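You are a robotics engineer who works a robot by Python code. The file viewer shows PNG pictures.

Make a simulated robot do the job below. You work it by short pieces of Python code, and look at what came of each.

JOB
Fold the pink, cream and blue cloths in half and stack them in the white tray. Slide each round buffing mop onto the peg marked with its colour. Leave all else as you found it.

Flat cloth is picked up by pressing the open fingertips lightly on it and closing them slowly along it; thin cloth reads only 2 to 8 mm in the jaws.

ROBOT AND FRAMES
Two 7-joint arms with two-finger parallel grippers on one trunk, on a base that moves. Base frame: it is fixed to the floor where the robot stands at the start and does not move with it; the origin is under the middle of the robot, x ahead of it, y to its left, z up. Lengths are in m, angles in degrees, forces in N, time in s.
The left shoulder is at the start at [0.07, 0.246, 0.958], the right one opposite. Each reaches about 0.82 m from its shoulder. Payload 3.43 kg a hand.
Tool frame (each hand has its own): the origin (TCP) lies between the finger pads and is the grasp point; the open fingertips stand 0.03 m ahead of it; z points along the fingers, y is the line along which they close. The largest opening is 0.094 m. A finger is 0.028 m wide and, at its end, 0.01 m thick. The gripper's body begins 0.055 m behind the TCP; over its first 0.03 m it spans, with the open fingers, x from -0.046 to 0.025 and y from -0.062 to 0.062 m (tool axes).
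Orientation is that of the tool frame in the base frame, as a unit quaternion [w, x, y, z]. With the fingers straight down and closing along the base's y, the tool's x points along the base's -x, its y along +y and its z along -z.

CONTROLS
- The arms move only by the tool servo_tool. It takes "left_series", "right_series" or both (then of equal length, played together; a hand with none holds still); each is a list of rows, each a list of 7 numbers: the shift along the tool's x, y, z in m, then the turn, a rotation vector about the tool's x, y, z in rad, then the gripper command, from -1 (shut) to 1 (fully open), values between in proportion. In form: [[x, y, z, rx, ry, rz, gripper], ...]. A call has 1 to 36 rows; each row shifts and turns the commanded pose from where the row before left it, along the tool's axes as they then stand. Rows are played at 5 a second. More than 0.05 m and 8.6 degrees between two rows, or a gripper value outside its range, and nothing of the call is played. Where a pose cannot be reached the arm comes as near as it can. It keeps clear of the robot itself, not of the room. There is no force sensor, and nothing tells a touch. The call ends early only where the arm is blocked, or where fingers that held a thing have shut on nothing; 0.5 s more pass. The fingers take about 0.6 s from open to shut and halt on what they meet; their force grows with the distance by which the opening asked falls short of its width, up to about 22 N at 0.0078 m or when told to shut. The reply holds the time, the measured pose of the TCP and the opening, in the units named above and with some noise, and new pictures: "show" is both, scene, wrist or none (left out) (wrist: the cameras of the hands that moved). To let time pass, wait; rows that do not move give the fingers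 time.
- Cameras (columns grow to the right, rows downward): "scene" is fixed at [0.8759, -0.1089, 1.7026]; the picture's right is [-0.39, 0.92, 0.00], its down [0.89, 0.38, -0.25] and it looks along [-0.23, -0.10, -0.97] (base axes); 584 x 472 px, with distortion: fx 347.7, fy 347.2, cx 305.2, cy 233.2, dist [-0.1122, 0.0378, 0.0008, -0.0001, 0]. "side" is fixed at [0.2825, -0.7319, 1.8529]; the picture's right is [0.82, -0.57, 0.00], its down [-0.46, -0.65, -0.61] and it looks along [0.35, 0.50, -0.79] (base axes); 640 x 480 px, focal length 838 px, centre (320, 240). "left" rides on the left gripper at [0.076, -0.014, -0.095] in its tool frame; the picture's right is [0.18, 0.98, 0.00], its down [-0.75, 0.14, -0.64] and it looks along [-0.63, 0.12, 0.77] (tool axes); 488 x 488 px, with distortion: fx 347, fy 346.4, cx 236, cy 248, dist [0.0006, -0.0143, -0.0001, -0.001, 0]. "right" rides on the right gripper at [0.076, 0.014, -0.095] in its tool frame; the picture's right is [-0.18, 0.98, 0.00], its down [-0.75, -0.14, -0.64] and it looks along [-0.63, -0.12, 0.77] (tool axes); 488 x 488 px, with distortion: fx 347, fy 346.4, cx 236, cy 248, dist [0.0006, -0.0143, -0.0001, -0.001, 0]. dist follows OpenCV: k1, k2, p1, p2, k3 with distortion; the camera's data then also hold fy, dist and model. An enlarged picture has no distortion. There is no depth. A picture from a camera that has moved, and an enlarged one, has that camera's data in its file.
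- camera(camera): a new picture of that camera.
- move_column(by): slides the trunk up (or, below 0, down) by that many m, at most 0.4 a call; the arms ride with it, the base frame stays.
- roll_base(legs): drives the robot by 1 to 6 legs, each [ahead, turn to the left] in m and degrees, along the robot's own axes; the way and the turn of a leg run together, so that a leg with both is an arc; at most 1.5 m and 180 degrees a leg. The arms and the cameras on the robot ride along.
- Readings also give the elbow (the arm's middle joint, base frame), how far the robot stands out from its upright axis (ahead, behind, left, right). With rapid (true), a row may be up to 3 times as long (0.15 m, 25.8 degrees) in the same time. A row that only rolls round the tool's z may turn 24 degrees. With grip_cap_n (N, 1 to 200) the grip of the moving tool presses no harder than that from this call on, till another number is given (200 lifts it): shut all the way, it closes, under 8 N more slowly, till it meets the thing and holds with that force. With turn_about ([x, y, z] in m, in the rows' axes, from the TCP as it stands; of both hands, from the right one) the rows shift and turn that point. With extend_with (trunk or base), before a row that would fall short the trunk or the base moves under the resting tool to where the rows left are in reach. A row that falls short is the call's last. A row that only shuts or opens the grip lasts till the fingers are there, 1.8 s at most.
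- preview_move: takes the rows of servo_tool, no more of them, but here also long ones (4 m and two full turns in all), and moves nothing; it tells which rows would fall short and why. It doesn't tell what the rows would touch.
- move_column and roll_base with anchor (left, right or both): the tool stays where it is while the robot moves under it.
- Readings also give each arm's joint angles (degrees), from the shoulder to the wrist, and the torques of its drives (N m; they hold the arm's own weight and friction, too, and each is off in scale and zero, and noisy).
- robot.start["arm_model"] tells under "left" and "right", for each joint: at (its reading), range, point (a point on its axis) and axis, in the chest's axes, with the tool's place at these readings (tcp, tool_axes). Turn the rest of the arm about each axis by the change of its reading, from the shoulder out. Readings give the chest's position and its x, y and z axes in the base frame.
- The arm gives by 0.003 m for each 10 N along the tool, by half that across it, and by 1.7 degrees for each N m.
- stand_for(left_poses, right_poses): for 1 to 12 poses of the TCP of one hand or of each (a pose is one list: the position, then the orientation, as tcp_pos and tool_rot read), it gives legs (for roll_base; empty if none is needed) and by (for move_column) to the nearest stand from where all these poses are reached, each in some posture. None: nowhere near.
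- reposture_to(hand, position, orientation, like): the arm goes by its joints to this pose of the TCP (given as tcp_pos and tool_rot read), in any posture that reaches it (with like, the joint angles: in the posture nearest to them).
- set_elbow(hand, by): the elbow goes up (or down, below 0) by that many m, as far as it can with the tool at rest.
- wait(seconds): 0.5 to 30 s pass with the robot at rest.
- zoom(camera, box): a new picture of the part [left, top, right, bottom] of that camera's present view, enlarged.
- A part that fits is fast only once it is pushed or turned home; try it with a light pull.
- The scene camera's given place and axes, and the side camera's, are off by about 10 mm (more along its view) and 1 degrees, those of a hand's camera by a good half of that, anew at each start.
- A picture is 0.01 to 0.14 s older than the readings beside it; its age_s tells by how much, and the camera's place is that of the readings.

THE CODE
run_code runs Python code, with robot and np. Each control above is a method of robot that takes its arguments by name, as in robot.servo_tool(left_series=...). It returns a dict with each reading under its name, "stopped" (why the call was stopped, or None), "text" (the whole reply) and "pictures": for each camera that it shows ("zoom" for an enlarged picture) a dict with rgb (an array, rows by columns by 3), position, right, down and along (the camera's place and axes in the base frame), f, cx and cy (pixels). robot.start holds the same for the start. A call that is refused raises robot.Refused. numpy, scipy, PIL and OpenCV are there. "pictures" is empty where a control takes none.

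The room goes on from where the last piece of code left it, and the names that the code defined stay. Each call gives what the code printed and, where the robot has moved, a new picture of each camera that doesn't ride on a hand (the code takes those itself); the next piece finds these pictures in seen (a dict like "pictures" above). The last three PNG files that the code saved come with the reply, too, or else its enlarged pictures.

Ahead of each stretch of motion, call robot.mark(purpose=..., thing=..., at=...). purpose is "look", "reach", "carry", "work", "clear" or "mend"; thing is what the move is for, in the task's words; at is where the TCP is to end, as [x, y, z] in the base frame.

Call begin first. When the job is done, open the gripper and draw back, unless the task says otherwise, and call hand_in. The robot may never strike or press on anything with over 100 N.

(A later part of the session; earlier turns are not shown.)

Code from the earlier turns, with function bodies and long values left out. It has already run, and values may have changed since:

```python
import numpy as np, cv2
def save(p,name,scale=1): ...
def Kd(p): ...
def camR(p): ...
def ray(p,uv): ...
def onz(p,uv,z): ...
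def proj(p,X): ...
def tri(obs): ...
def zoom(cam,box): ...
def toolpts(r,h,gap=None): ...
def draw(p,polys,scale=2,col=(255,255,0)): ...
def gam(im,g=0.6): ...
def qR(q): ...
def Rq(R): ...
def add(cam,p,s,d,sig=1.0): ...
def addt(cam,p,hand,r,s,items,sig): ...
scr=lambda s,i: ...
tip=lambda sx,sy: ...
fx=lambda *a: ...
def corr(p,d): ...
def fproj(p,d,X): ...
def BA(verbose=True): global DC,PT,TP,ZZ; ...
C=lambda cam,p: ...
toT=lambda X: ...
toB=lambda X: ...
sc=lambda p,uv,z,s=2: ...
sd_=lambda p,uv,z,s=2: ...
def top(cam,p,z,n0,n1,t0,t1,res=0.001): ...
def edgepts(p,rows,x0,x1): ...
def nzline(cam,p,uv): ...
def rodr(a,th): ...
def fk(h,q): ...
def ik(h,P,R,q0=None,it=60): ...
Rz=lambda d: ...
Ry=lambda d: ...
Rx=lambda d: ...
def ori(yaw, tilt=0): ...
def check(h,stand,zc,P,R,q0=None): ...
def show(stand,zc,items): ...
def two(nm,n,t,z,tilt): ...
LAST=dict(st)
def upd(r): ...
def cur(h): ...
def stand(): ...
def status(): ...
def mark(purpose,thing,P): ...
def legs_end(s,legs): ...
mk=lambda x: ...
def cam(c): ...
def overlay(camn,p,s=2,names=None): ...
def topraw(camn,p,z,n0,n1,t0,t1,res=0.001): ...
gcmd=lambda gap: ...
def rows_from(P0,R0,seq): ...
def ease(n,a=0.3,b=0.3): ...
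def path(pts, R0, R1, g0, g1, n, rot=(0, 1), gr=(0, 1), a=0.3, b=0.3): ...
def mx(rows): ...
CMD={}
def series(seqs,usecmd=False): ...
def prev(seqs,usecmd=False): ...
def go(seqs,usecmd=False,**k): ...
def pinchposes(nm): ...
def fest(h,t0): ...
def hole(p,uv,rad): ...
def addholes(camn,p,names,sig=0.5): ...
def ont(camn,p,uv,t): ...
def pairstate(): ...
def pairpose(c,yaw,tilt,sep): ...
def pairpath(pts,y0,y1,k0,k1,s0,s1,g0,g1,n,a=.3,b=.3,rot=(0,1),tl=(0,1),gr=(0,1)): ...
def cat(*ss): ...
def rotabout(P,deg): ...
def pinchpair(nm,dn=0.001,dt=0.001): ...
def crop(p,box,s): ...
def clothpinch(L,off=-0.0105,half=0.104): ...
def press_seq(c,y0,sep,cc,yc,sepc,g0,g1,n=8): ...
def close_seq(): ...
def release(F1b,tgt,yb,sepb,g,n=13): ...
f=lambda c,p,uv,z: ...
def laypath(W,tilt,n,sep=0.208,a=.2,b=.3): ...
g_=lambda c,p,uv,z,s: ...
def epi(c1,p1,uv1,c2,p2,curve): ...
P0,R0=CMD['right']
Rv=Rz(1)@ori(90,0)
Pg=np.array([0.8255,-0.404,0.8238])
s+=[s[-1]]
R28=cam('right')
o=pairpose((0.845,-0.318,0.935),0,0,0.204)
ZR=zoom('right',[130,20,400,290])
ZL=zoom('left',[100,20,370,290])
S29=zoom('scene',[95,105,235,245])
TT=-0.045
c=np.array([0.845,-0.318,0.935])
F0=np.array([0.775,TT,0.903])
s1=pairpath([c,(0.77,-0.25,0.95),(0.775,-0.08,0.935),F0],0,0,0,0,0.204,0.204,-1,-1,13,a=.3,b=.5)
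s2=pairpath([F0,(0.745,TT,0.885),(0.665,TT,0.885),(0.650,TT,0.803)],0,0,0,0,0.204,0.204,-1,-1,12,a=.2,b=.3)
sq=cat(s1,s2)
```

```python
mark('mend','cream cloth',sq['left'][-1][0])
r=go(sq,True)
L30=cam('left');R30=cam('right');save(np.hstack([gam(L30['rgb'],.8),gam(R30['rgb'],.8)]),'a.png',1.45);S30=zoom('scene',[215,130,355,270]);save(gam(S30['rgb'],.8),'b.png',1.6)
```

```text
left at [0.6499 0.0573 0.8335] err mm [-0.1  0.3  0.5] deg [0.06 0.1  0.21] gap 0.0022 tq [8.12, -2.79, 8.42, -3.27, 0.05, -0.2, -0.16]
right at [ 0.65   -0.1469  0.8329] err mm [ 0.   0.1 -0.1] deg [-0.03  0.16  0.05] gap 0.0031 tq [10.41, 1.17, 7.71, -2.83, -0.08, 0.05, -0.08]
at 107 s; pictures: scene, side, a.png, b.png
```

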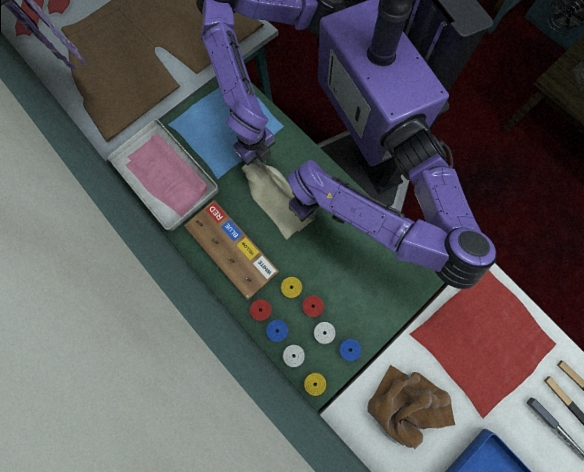

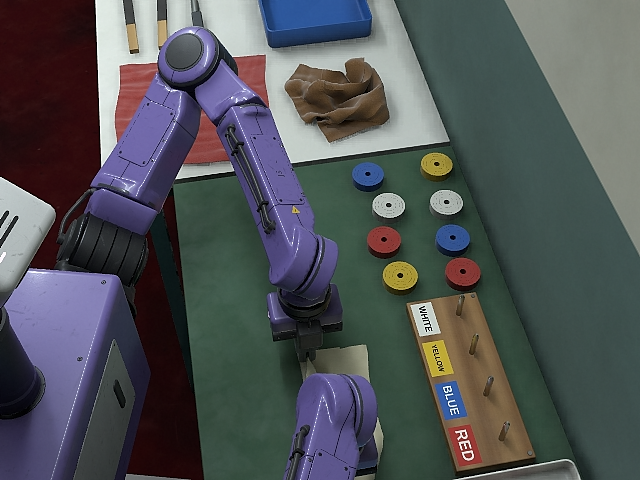

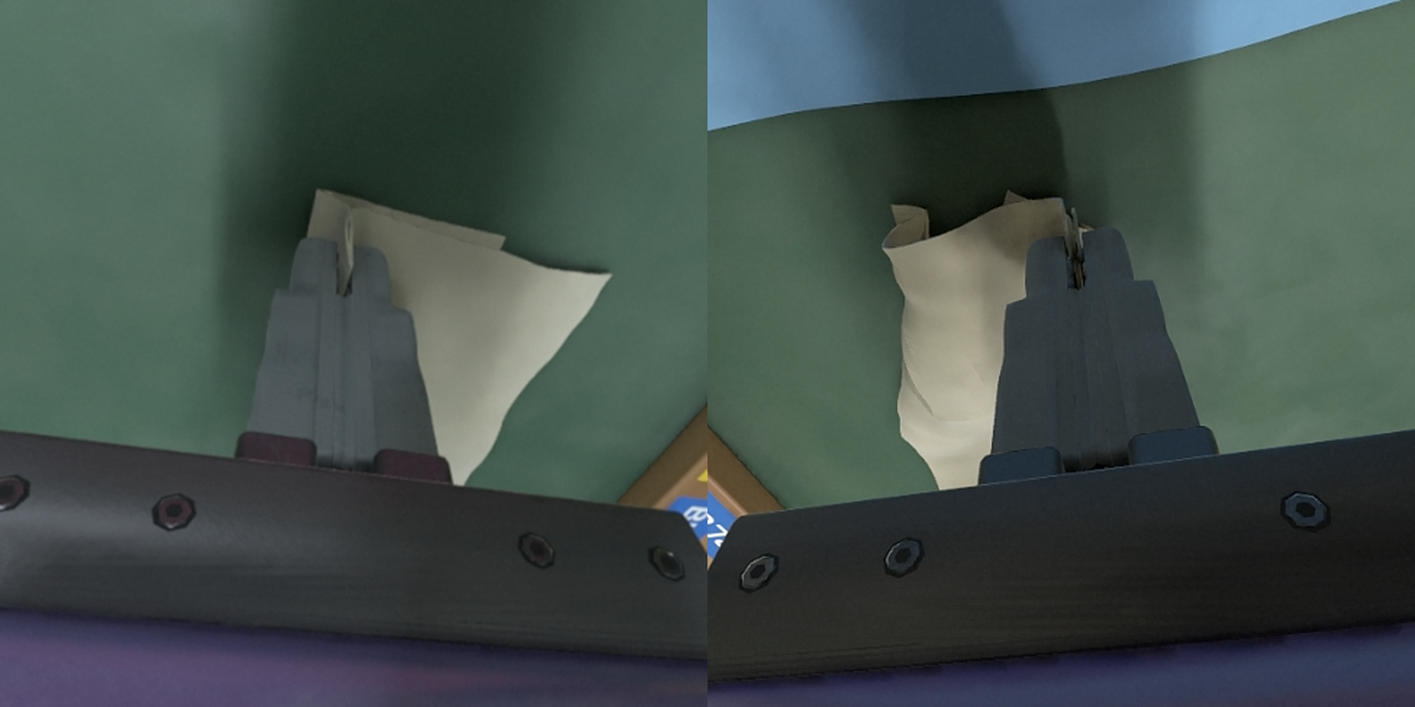

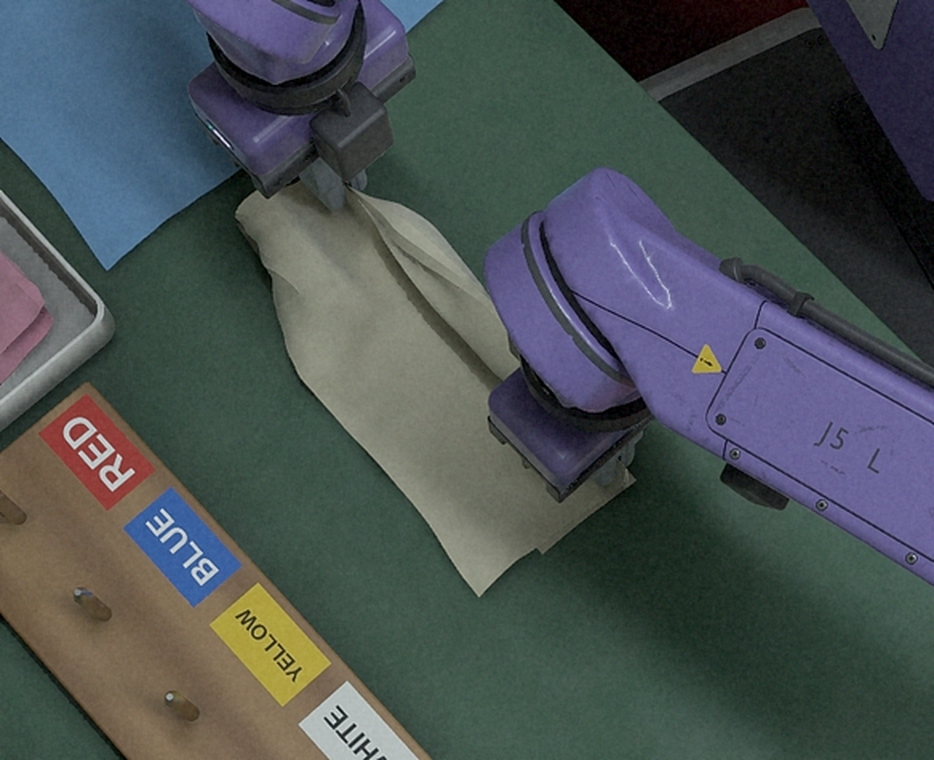

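```python
print('L top',g_('left',L30,(612,274),0.783,1.45),'L bottom',g_('left',L30,(505,236),0.782,1.45),'L back',g_('left',L30,(317,189),0.783,1.45))
for uv in((891,206),(926,208),(883,245),(1009,190)): print(uv,g_('right',R30,(uv[0]-707,uv[1]),0.783,1.45))
ZR=zoom('right',[100,100,290,290]);save(gam(ZR['rgb'],.6),'a.png',2)
save(gam(top('scene',S30,0.783,0.58,0.79,-0.21,0.12,0.0003),.7),'b.png')
```

```text
L top [0.7432 0.0675 0.783 ] L bottom [0.7034 0.073  0.782 ] L back [0.6427 0.0767 0.783 ]
(891, 206) [ 0.7032 -0.1701  0.783 ]
(926, 208) [ 0.6934 -0.1675  0.783 ]
(883, 245) [ 0.7105 -0.1588  0.783 ]
(1009, 190) [ 0.6682 -0.168   0.783 ]
at 107 s; pictures: a.png, b.png
```

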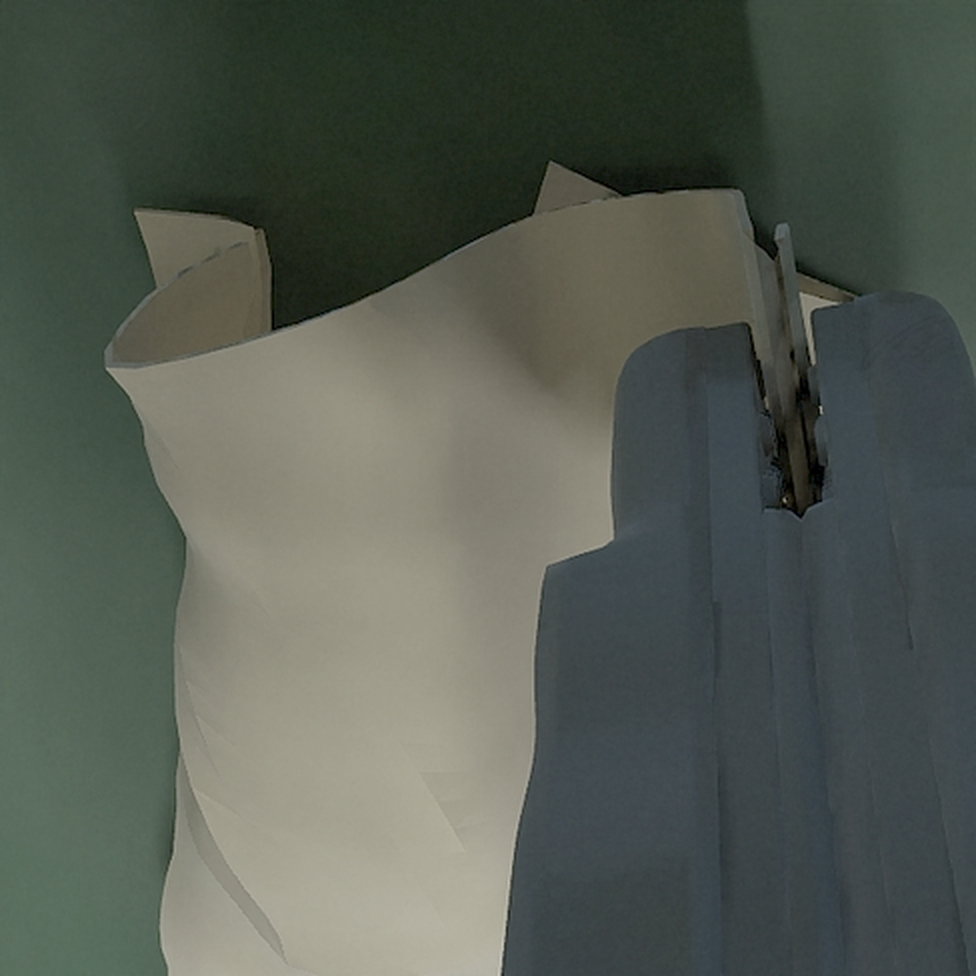

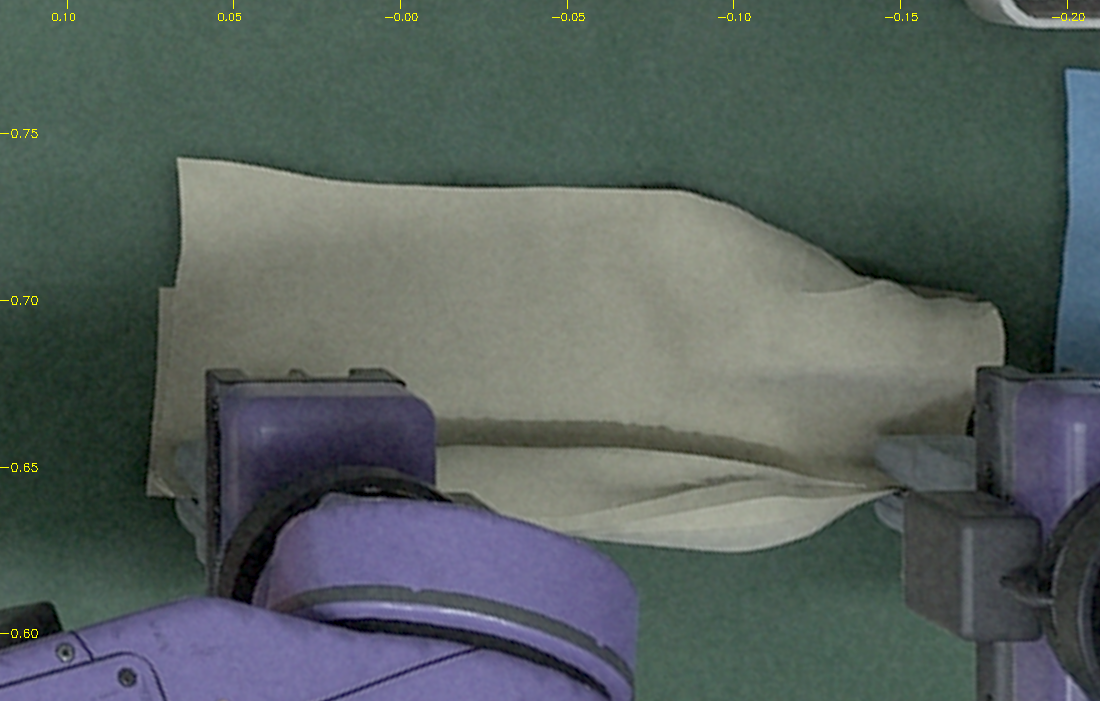

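```python
P0,R0=CMD['right'];Rv=Rz(-8)@ori(90,0)
s=path([P0,(0.635,-0.137,0.905),(0.60,-0.133,0.895),(0.598,-0.139,0.838)],R0,Rv,-1,-1,10)
r=go({'right':s},True)
L31=cam('left');R31=cam('right');save(np.hstack([gam(L31['rgb'],.8),gam(R31['rgb'],.8)]),'a.png',1.45);S31=zoom('scene',[215,130,355,270]);save(gam(top('scene',S31,0.783,0.55,0.79,-0.21,0.12,0.0003),.7),'b.png')
```

```text
right at [ 0.598  -0.139   0.8383] err mm [0.  0.  0.3] deg [0.14 0.18 0.34] gap 0.0031 tq [9.29, 1.08, 7.39, -3.26, -0.05, 0.06, 0.0]
at 110 s; pictures: scene, side, a.png, b.png
```

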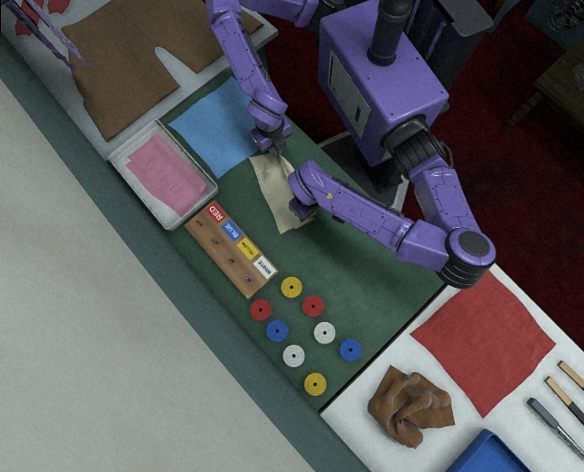

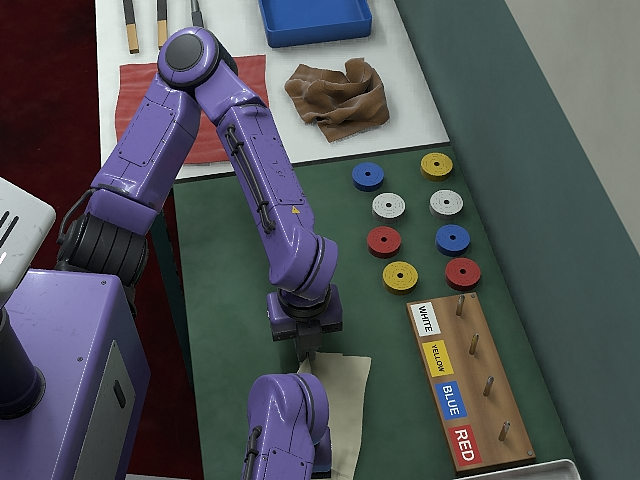

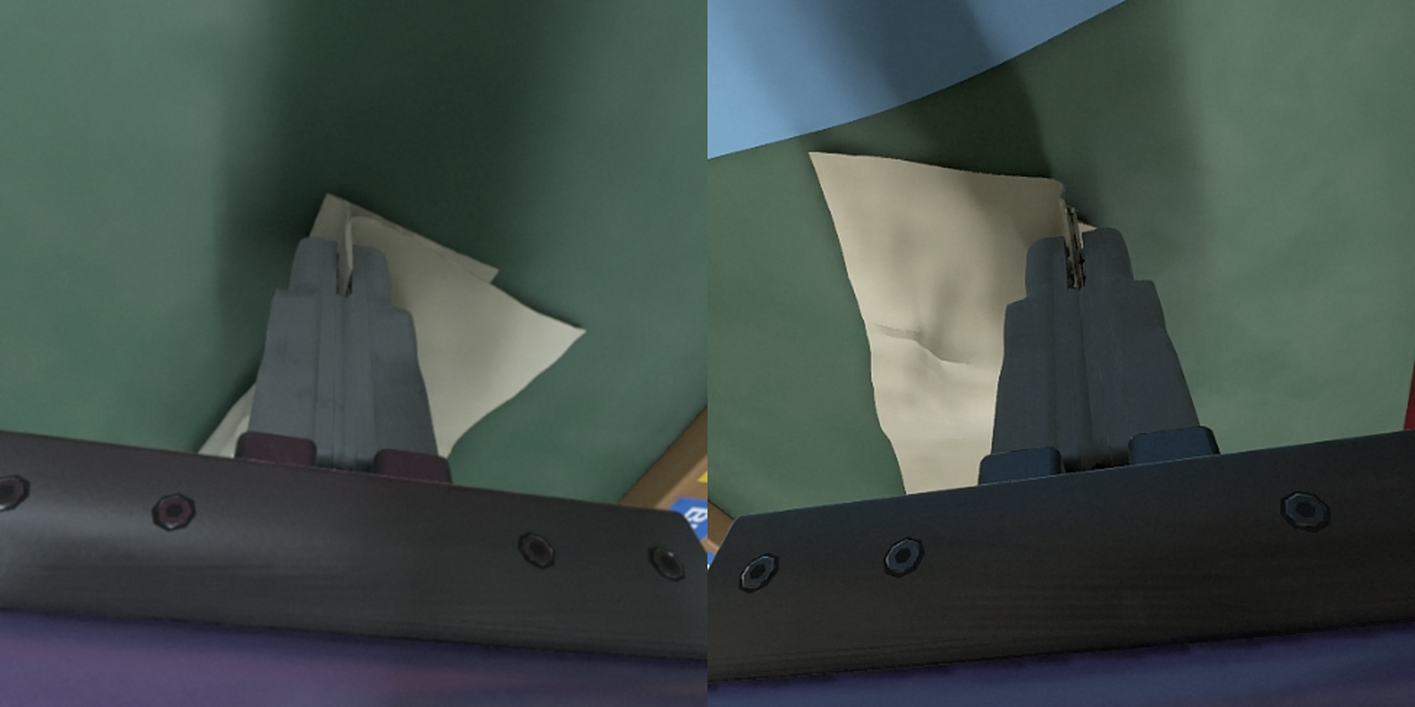

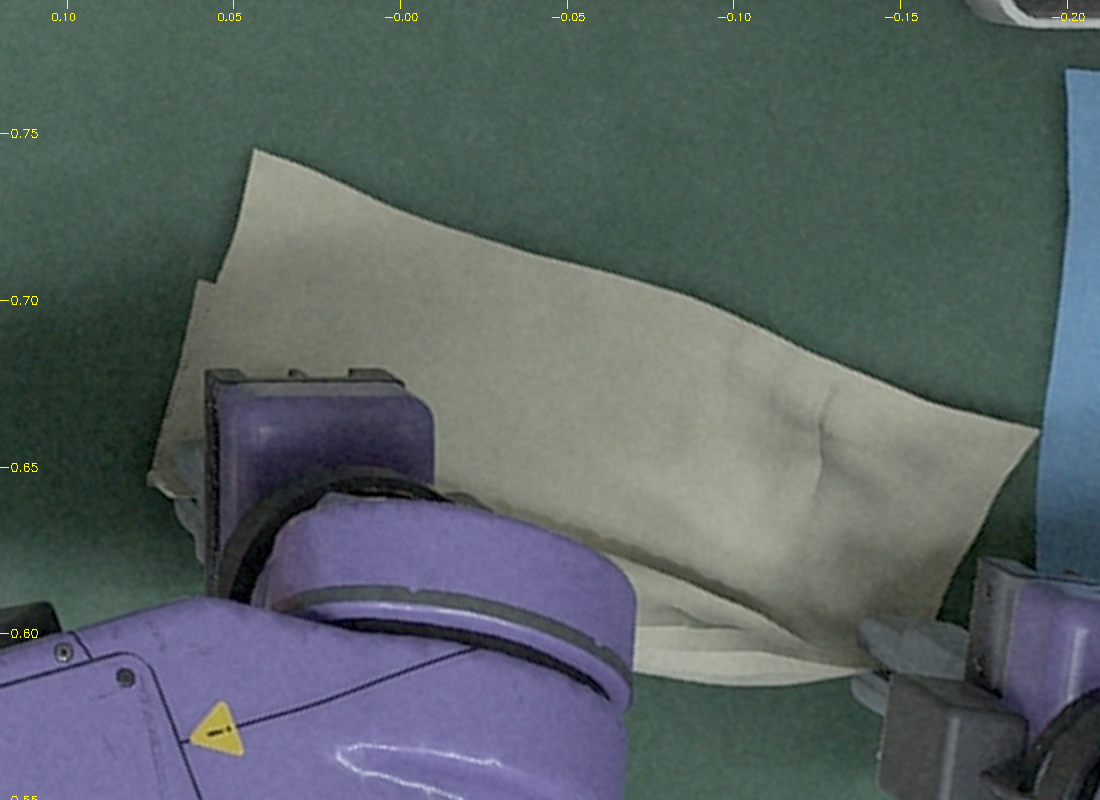

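```python
G3=gcmd(0.038);ye=-19
TG={'left':np.array([0.715,0.030,0.835]),'right':np.array([0.6435,-0.161,0.835])};RE={'left':Rz(ye)@ori(-90),'right':Rz(ye+2)@ori(90)}
sq={}
for h in TG:
    P0,R0=CMD[h];P1=P0+[-0.006,0.001,0.008]
    s=[(P0+[-0.002,0,0.002],R0,gcmd(0.016)),(P1,R0,gcmd(0.018))]
    s+=path([P1,P1+[-0.012,0,0.065],TG[h]+[0,0,0.075],TG[h]],R0,RE[h],gcmd(0.018),G3,10,a=.2,b=.45,rot=(.25,.85),gr=(.25,.6))
    sq[h]=s
mark('mend','cream cloth',TG['left']-[0,0,0.023])
r=go(sq,True)
L32=cam('left');R32=cam('right')
def tipsdraw(c_,p,h,z=0.782,s=2):
    P,R=cur(h);g=LAST[h+'_finger_gap']/2;polys=[]
    for sg in(-1,1):
        Q=np.array([P+R@np.array([x,sg*y,0]) for x,y in((-.013,g),(.013,g),(.013,g+.01),(-.013,g+.01))]);Q[:,2]=z;polys.append(toB(Q))
    q=C(c_,p);q['rgb']=gam(p['rgb'],.8);return draw(q,polys,s,(255,0,0))
save(np.hstack([tipsdraw('left',L32,'left'),tipsdraw('right',R32,'right')]),'a.png',0.75)
```

```text
left at [0.7143 0.0307 0.836 ] err mm [-0.7  0.7  1. ] deg [-0.08 -0.08  0.37] gap 0.0372 tq [10.58, -2.25, 10.11, -3.26, 0.05, -0.16, -0.12]
right at [ 0.6431 -0.161   0.8355] err mm [-0.4 -0.   0.5] deg [-0.09  0.08  0.22] gap 0.0372 tq [10.03, 1.66, 7.6, -3.28, -0.04, 0.02, -0.06]
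at 112 s; pictures: scene, side, a.png
```

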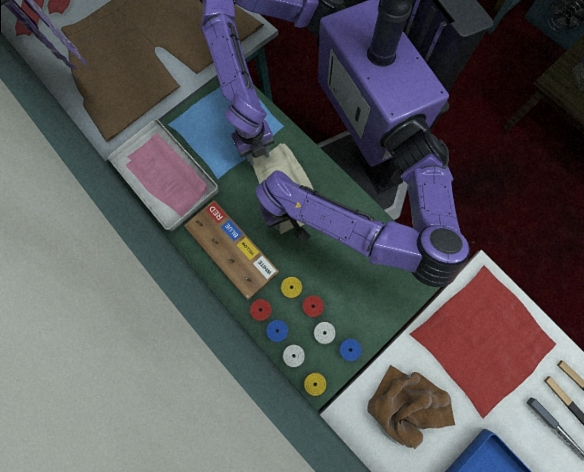

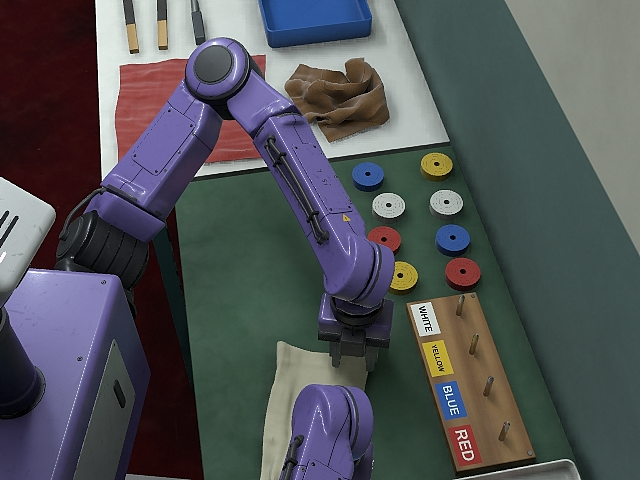

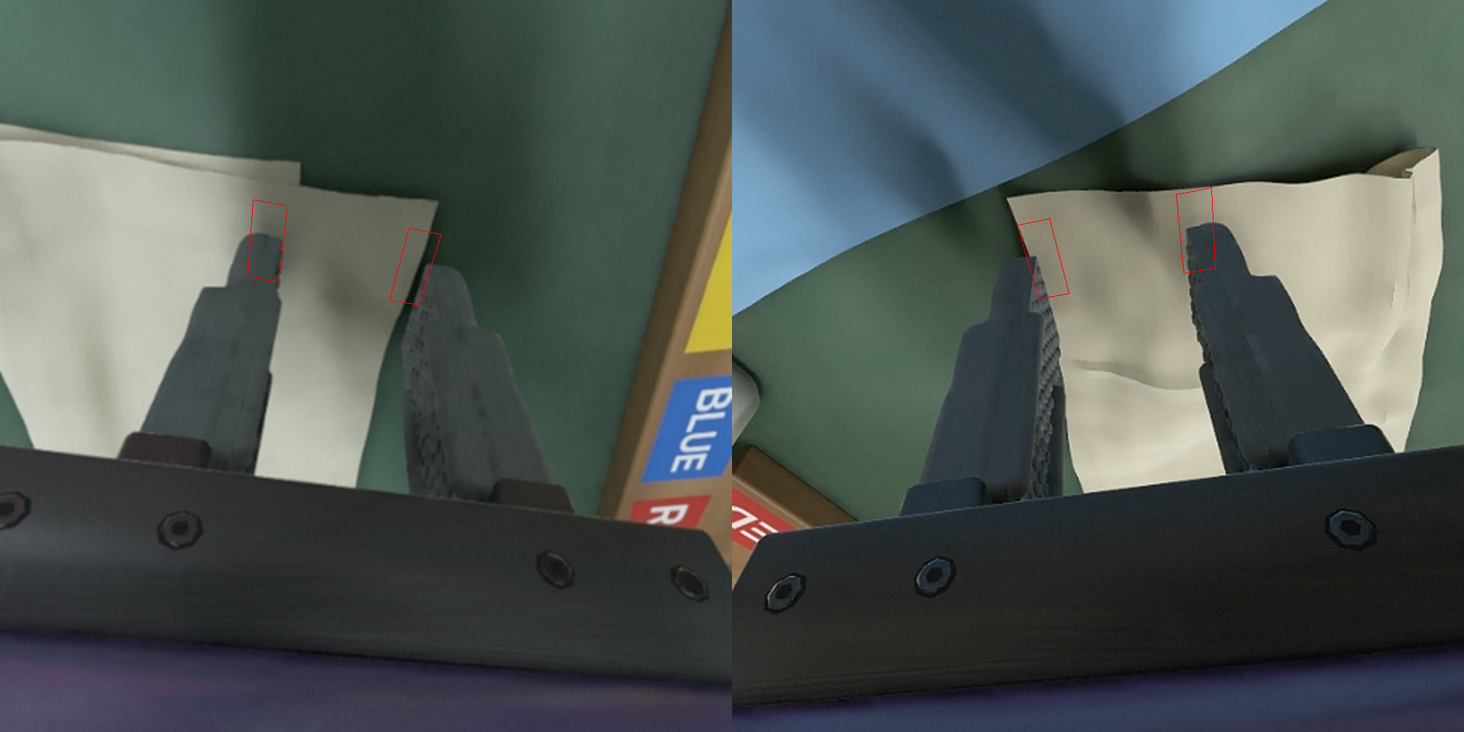

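```python
fw=Rz(ye)@np.array([1.,0,0])
PG={'left':TG['left']+0.0015*fw,'right':TG['right']+0.002*fw};PG['left'][2]=0.8098;PG['right'][2]=0.8087
RG={'left':Rz(ye)@ori(-90,-2),'right':RE['right']}
sq={h:path([CMD[h][0],PG[h]],CMD[h][1],RG[h],G3,G3,5,a=.2,b=.7,rot=(0,.6)) for h in PG}
r=go(sq,True)
gs=[gcmd(x) for x in (0.033,0.027,0.021,0.014,0.007,0)]
sq={h:[(CMD[h][0],CMD[h][1],g) for g in gs] for h in('left','right')}
r=go(sq,True)
ZR=zoom('right',[110,70,400,330]);ZL=zoom('left',[90,70,380,330]);save(np.hstack([gam(ZL['rgb'],.7),gam(ZR['rgb'],.7)]),'a.png',1.45)
```

```text
left at [0.7154 0.0302 0.8124] err mm [-1.   0.7  2.6] deg [ 0.17 -0.31  0.37] gap 0.0372 tq [10.02, -1.59, 9.27, -2.63, 0.12, -0.12, -0.16]
right at [ 0.6442 -0.1618  0.8114] err mm [-1.2 -0.2  2.7] deg [0.08 0.09 0.22] gap 0.0372 tq [9.24, 1.22, 6.11, -2.52, -0.09, 0.05, -0.09]
left at [0.7159 0.0299 0.8121] err mm [-0.5  0.3  2.3] deg [ 0.17 -0.15  0.47] gap 0.0067 tq [10.23, -1.92, 9.26, -2.75, 0.15, -0.31, -0.1]
right at [ 0.645  -0.1618  0.8111] err mm [-0.4 -0.1  2.4] deg [-0.08 -0.09  0.37] gap 0.0021 tq [9.21, 1.35, 5.99, -1.95, 0.19, 0.11, -0.03]
at 121 s; pictures: scene, side, a.png
```

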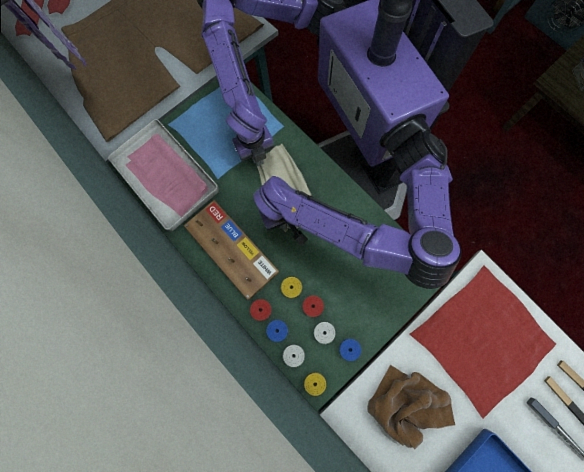

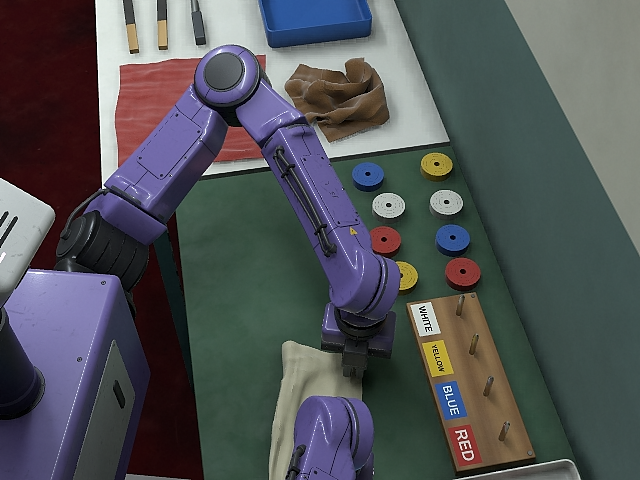

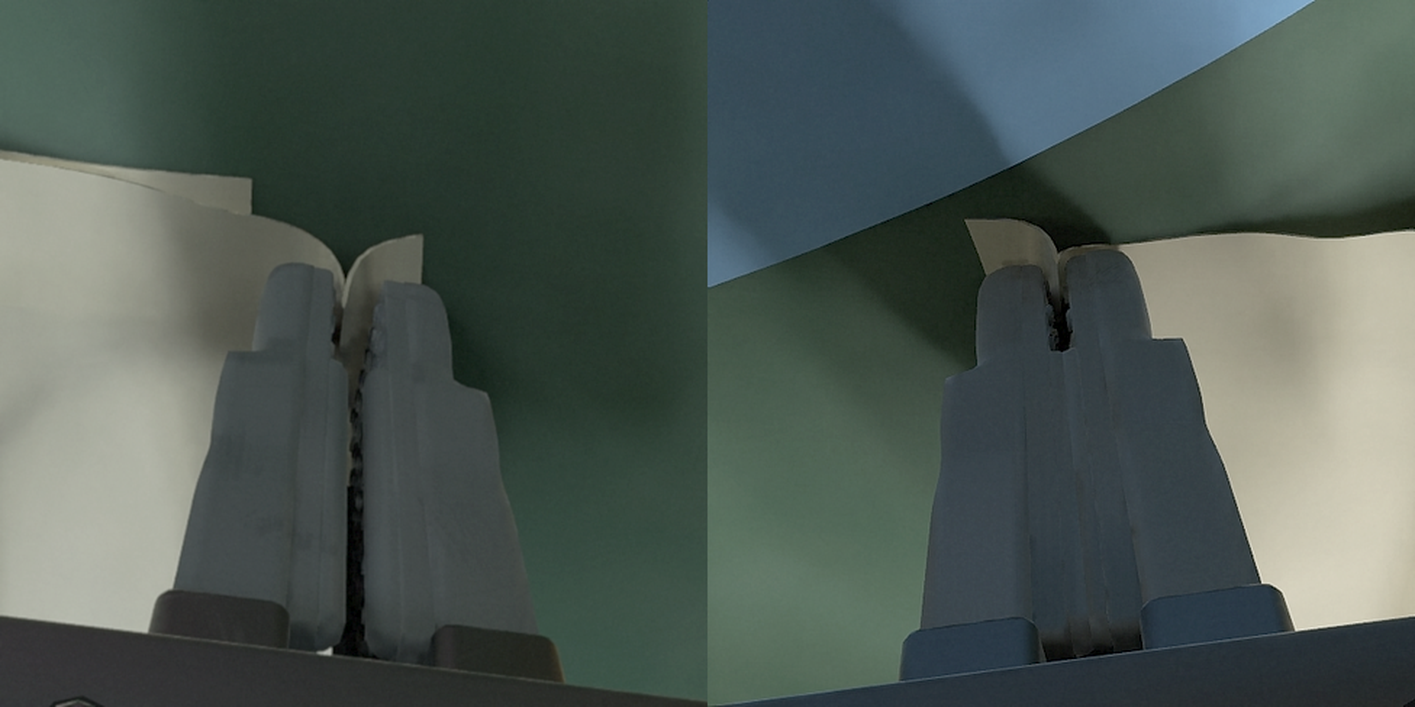

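```python
PLc,PRc=CMD['left'][0],CMD['right'][0];c=(PLc+PRc)/2-[0,0,0.03];d=PLc-PRc;sepe=float(np.linalg.norm(d[:2]));y0=np.degrees(np.arctan2(-d[0],d[1]));print(c,sepe,y0)
o=pairpose((0.675,-0.06,1.035),-15,8,sepe)
sq={h:path([CMD[h][0],CMD[h][0]+[-0.03,0.012,0.10],o[h][0]+[-0.02,0.006,-0.06],o[h][0]],CMD[h][1],o[h][1],-1,-1,16,rot=(.1,1)) for h in o}
prev(sq,True)
mark('mend','cream cloth',o['left'][0])
r=go(sq,True)
L33=cam('left');R33=cam('right');save(np.hstack([gam(L33['rgb'],.8),gam(R33['rgb'],.8)]),'a.png',1.45);S33=zoom('scene',[200,90,370,270]);save(gam(S33['rgb'],.8),'b.png',1.6)
```

```text
[ 0.6809 -0.0661  0.7792] 0.20393155454550424 -20.382735388587918
{'left_series': (np.float64(0.0232), np.float64(1.1), 16), 'right_series': (np.float64(0.0232), np.float64(0.8), 16)}
every row is in reach
left at [0.6965 0.0397 1.0655] err mm [-0.8  0.1  0.8] deg [ 0.19 -0.   -0.08] gap 0.002 tq [9.39, -2.79, 8.1, -5.04, 0.07, -0.3, -0.14]
right at [ 0.6446 -0.1576  1.0651] err mm [ 0.  -0.2  0.4] deg [0.07 0.41 0.11] gap 0.0021 tq [9.24, 2.99, 5.63, -6.75, -0.13, -0.1, -0.03]
at 126 s; pictures: scene, side, a.png, b.png
```

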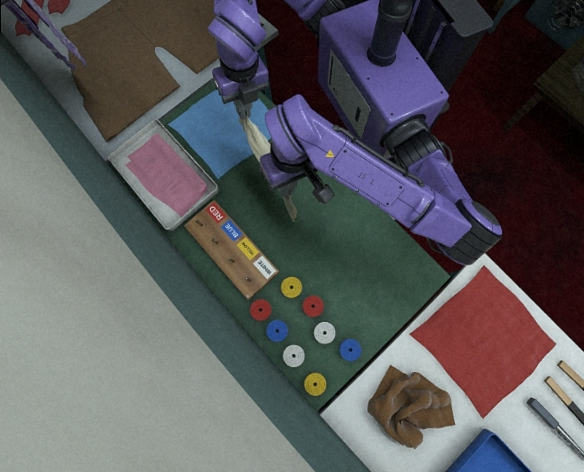

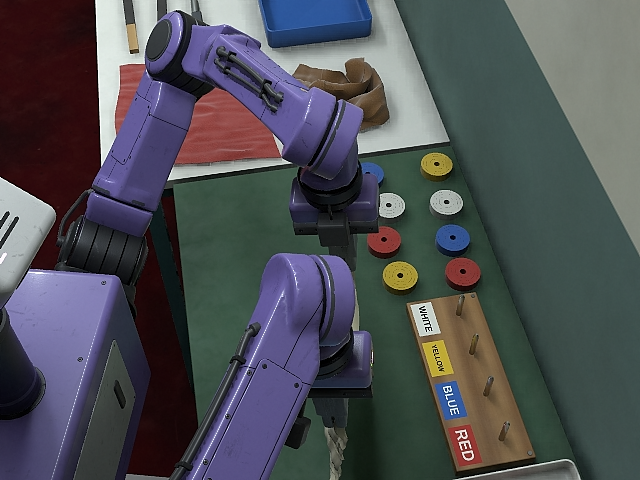

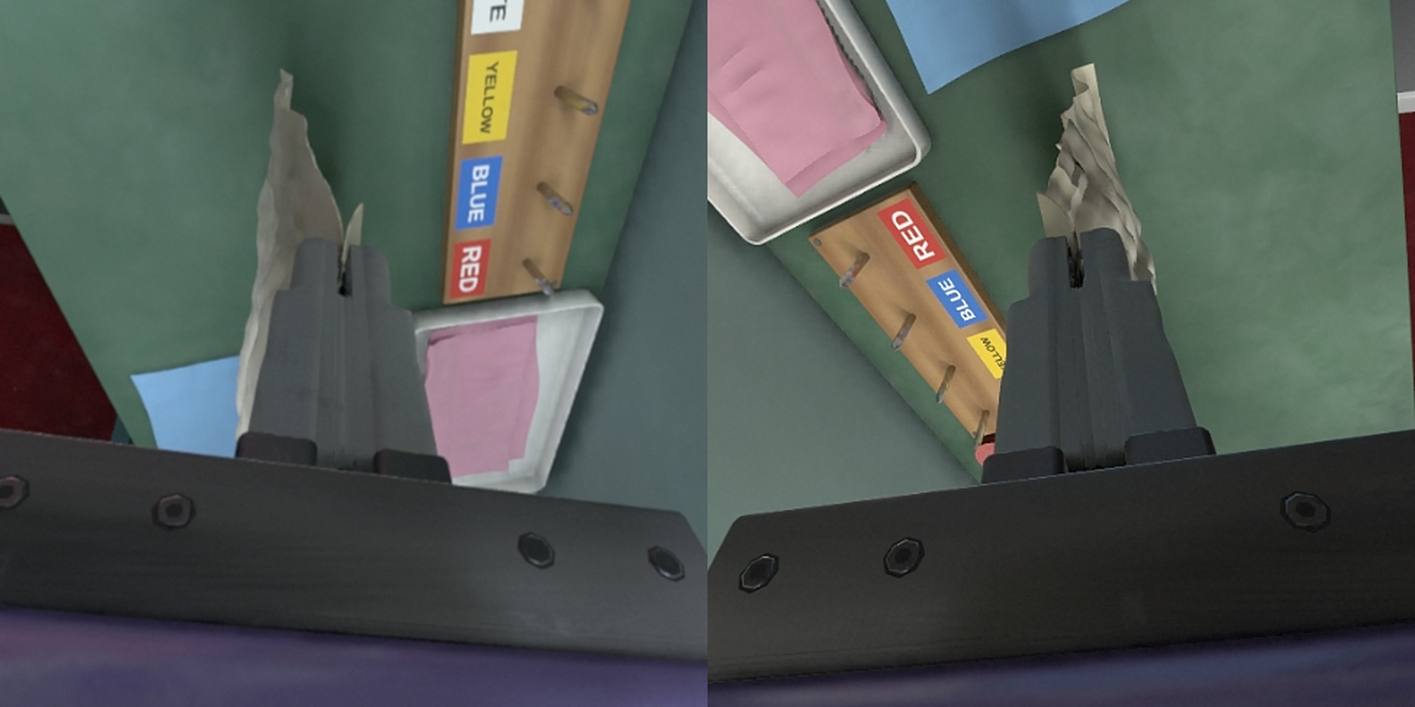

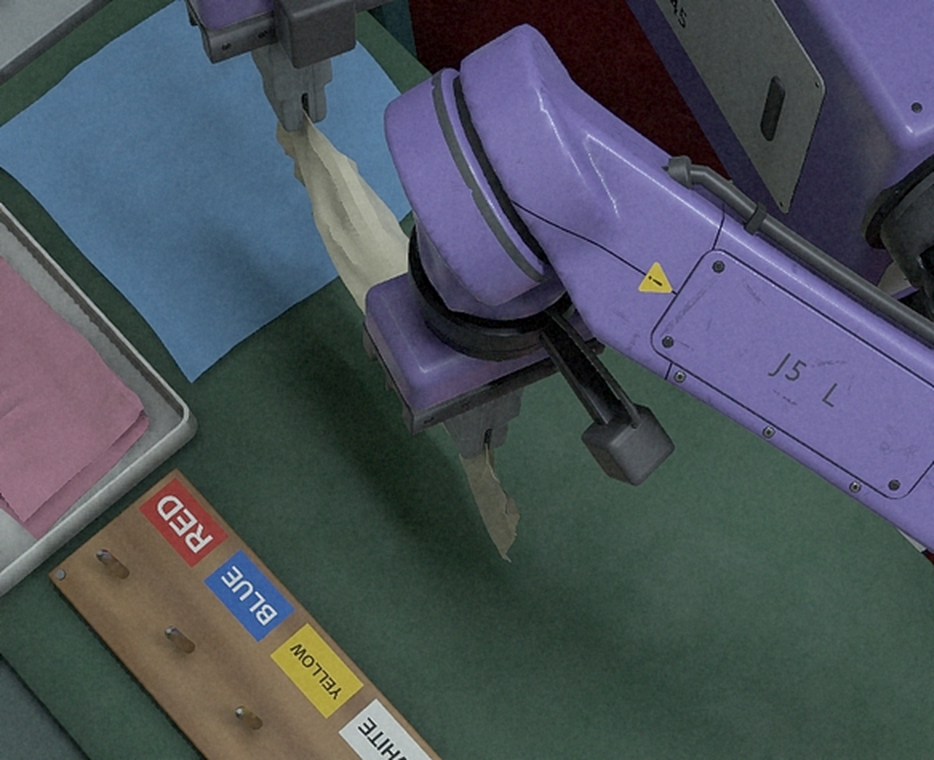

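```python
X,e=tri([(C('left',L33),np.array((281,69))/1.45),(C('scene',S33),np.array((510,562))/1.6)]);print(toT(X),e)
ZR=zoom('right',[190,30,340,190]);D=zoom('side',[290,400,400,480]);save(gam(ZR['rgb'],.7),'a.png',2);save(gam(D['rgb'],.6),'b.png',1.5)
for z in(0.82,0.83,0.86): print(g_('right',R33,(1094-707,64),z,1.45),g_('left',L33,(281,69),z,1.45))
```

```text
[0.6982 0.051  0.8112] [5.488302211236755e-05, 5.488302211243331e-05]
[ 0.6527 -0.1732  0.82  ] [0.6981 0.0528 0.82  ]
[ 0.6514 -0.1747  0.83  ] [0.698  0.0548 0.83  ]
[ 0.6478 -0.1793  0.86  ] [0.6976 0.0606 0.86  ]
at 126 s; pictures: a.png, b.png
```

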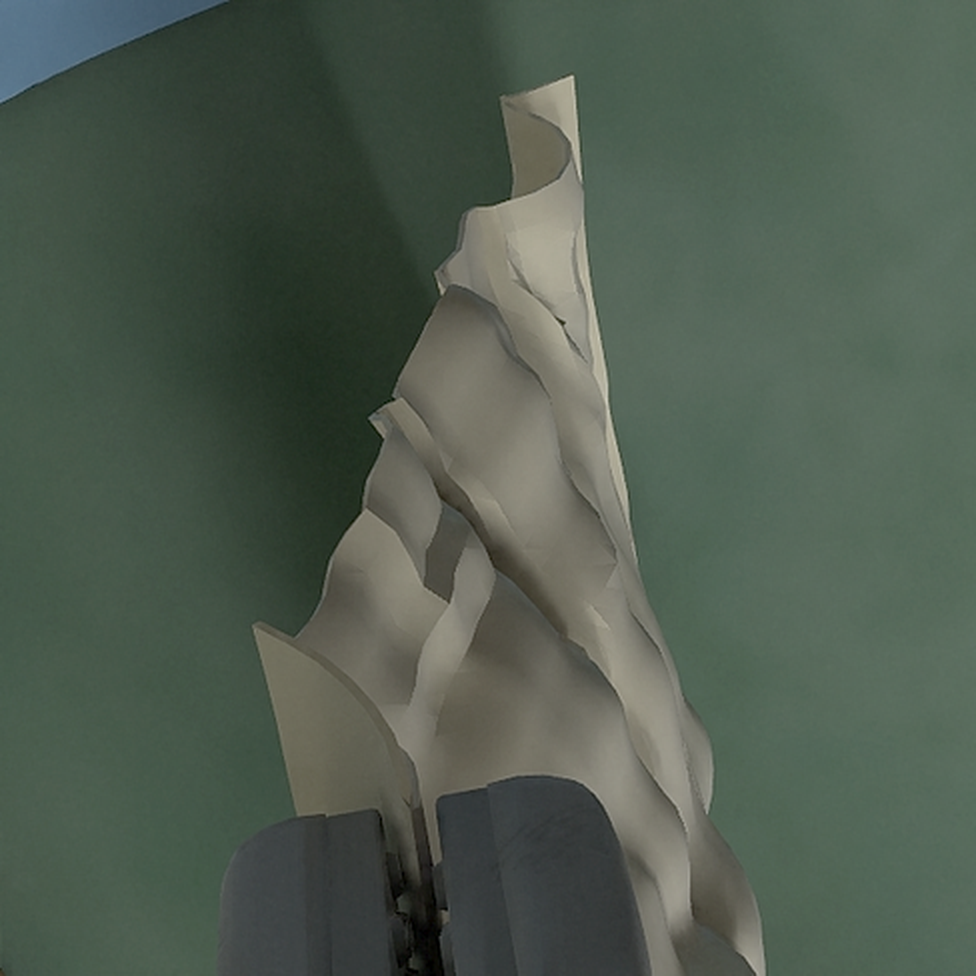

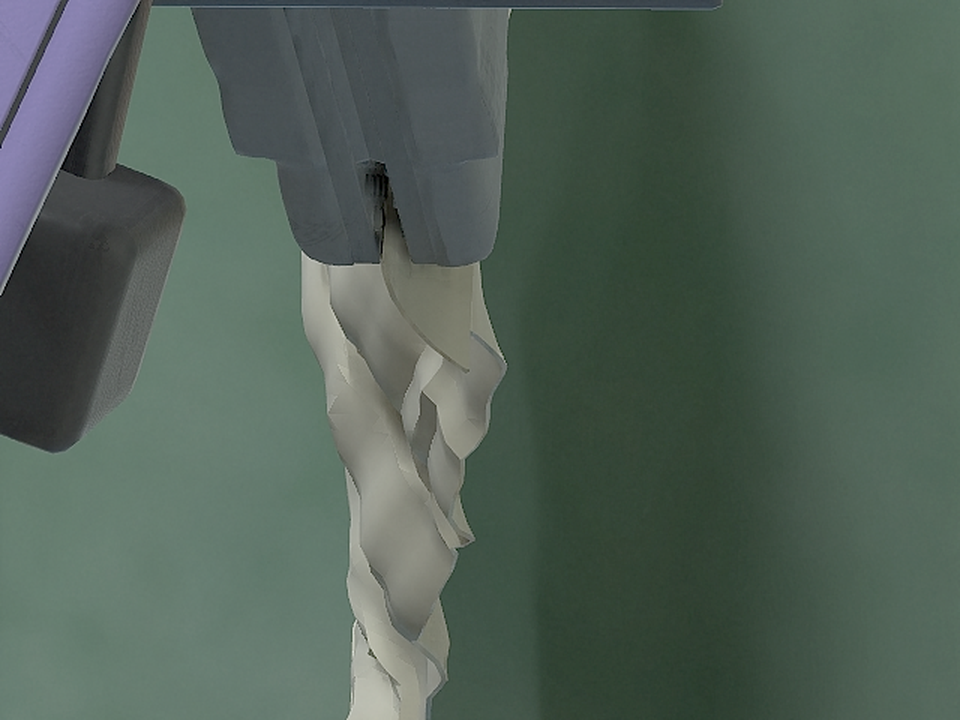

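```python
mark('mend','cream cloth',(0.90,-0.216,0.826))
r=upd(robot.roll_base(legs=[[0.05,0]]))
c,y0,sep=pairstate();print(c,y0,sep,stand())
TC=-0.319;F0=np.array([0.946,TC,1.024])
sq=pairpath([c,(0.76,-0.25,1.05),(0.83,TC,1.058),(0.935,TC,1.055),F0],y0,0,8,22,sep,sepe,-1,-1,20,a=.3,b=.5,rot=(0,.7),tl=(.1,.9))
for i in range(0,20,2): print(sq['left'][i][0],sq['right'][i][0])
prev(sq)
```

```text
[ 0.7228 -0.0737  1.0352] -14.742776609018566 0.20413061484789988 (np.float64(0.3080701489336617), np.float64(-0.06416232021982621), np.float64(-15.877640533186913), np.float64(0.9565))
[0.745  0.0236 1.0651] [ 0.6935 -0.174   1.0651]
[0.7475 0.004  1.0668] [ 0.7001 -0.1945  1.0668]
[ 0.7537 -0.0346  1.0701] [ 0.7145 -0.2349  1.0701]
[ 0.7678 -0.0885  1.0746] [ 0.7404 -0.2907  1.0746]
[ 0.7923 -0.1404  1.0786] [ 0.7773 -0.3439  1.0786]
[ 0.8281 -0.1819  1.0803] [ 0.8253 -0.3859  1.0803]
[ 0.8691 -0.2048  1.0779] [ 0.8691 -0.4088  1.0779]
[ 0.9034 -0.2142  1.0716] [ 0.9034 -0.4182  1.0716]
[ 0.9259 -0.2168  1.0622] [ 0.9259 -0.4207  1.0622]
[ 0.9342 -0.217   1.0532] [ 0.9342 -0.421   1.0532]
{'left_series': (np.float64(0.0291), np.float64(2.3), 20), 'right_series': (np.float64(0.0327), np.float64(2.3), 20)}
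every row is in reach
at 128 s; pictures: scene, side
```

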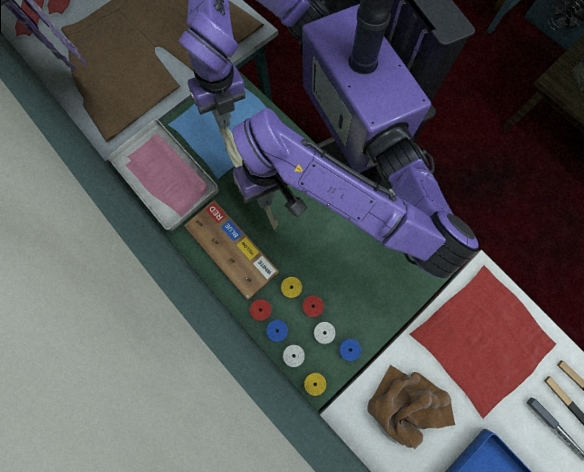

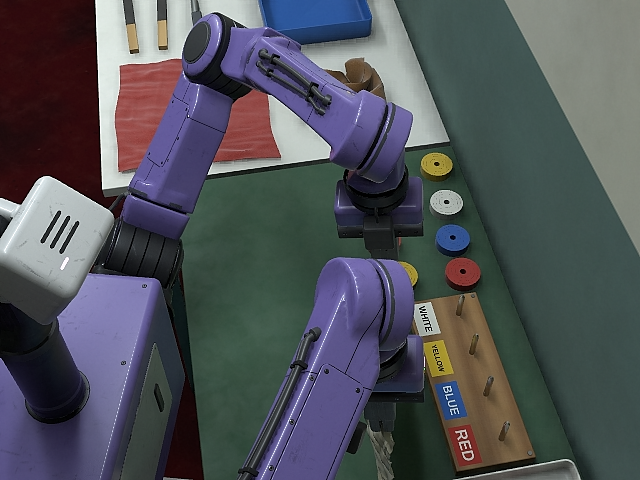

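```python
r=go(sq)
L34=cam('left');R34=cam('right');save(np.hstack([gam(L34['rgb'],.8),gam(R34['rgb'],.8)]),'a.png',1.45);S34=zoom('scene',[0,0,240,240]);save(gam(S34['rgb'],.7),'b.png',1.8)
```

```text
left at [ 0.9342 -0.2167  1.0527] err mm [-0.5  0.3  0.9] deg [-0.27  0.09  0.03] gap 0.002 tq [16.37, 4.47, 2.55, -4.61, -0.14, -0.14, -0.13]
right at [ 0.9338 -0.4208  1.0515] err mm [-0.9  0.2 -0.3] deg [-0.11 -0.04  0.22] gap 0.0021 tq [14.68, 1.16, 2.84, -0.12, -0.01, 0.25, -0.03]
at 136 s; pictures: scene, side, a.png, b.png
```

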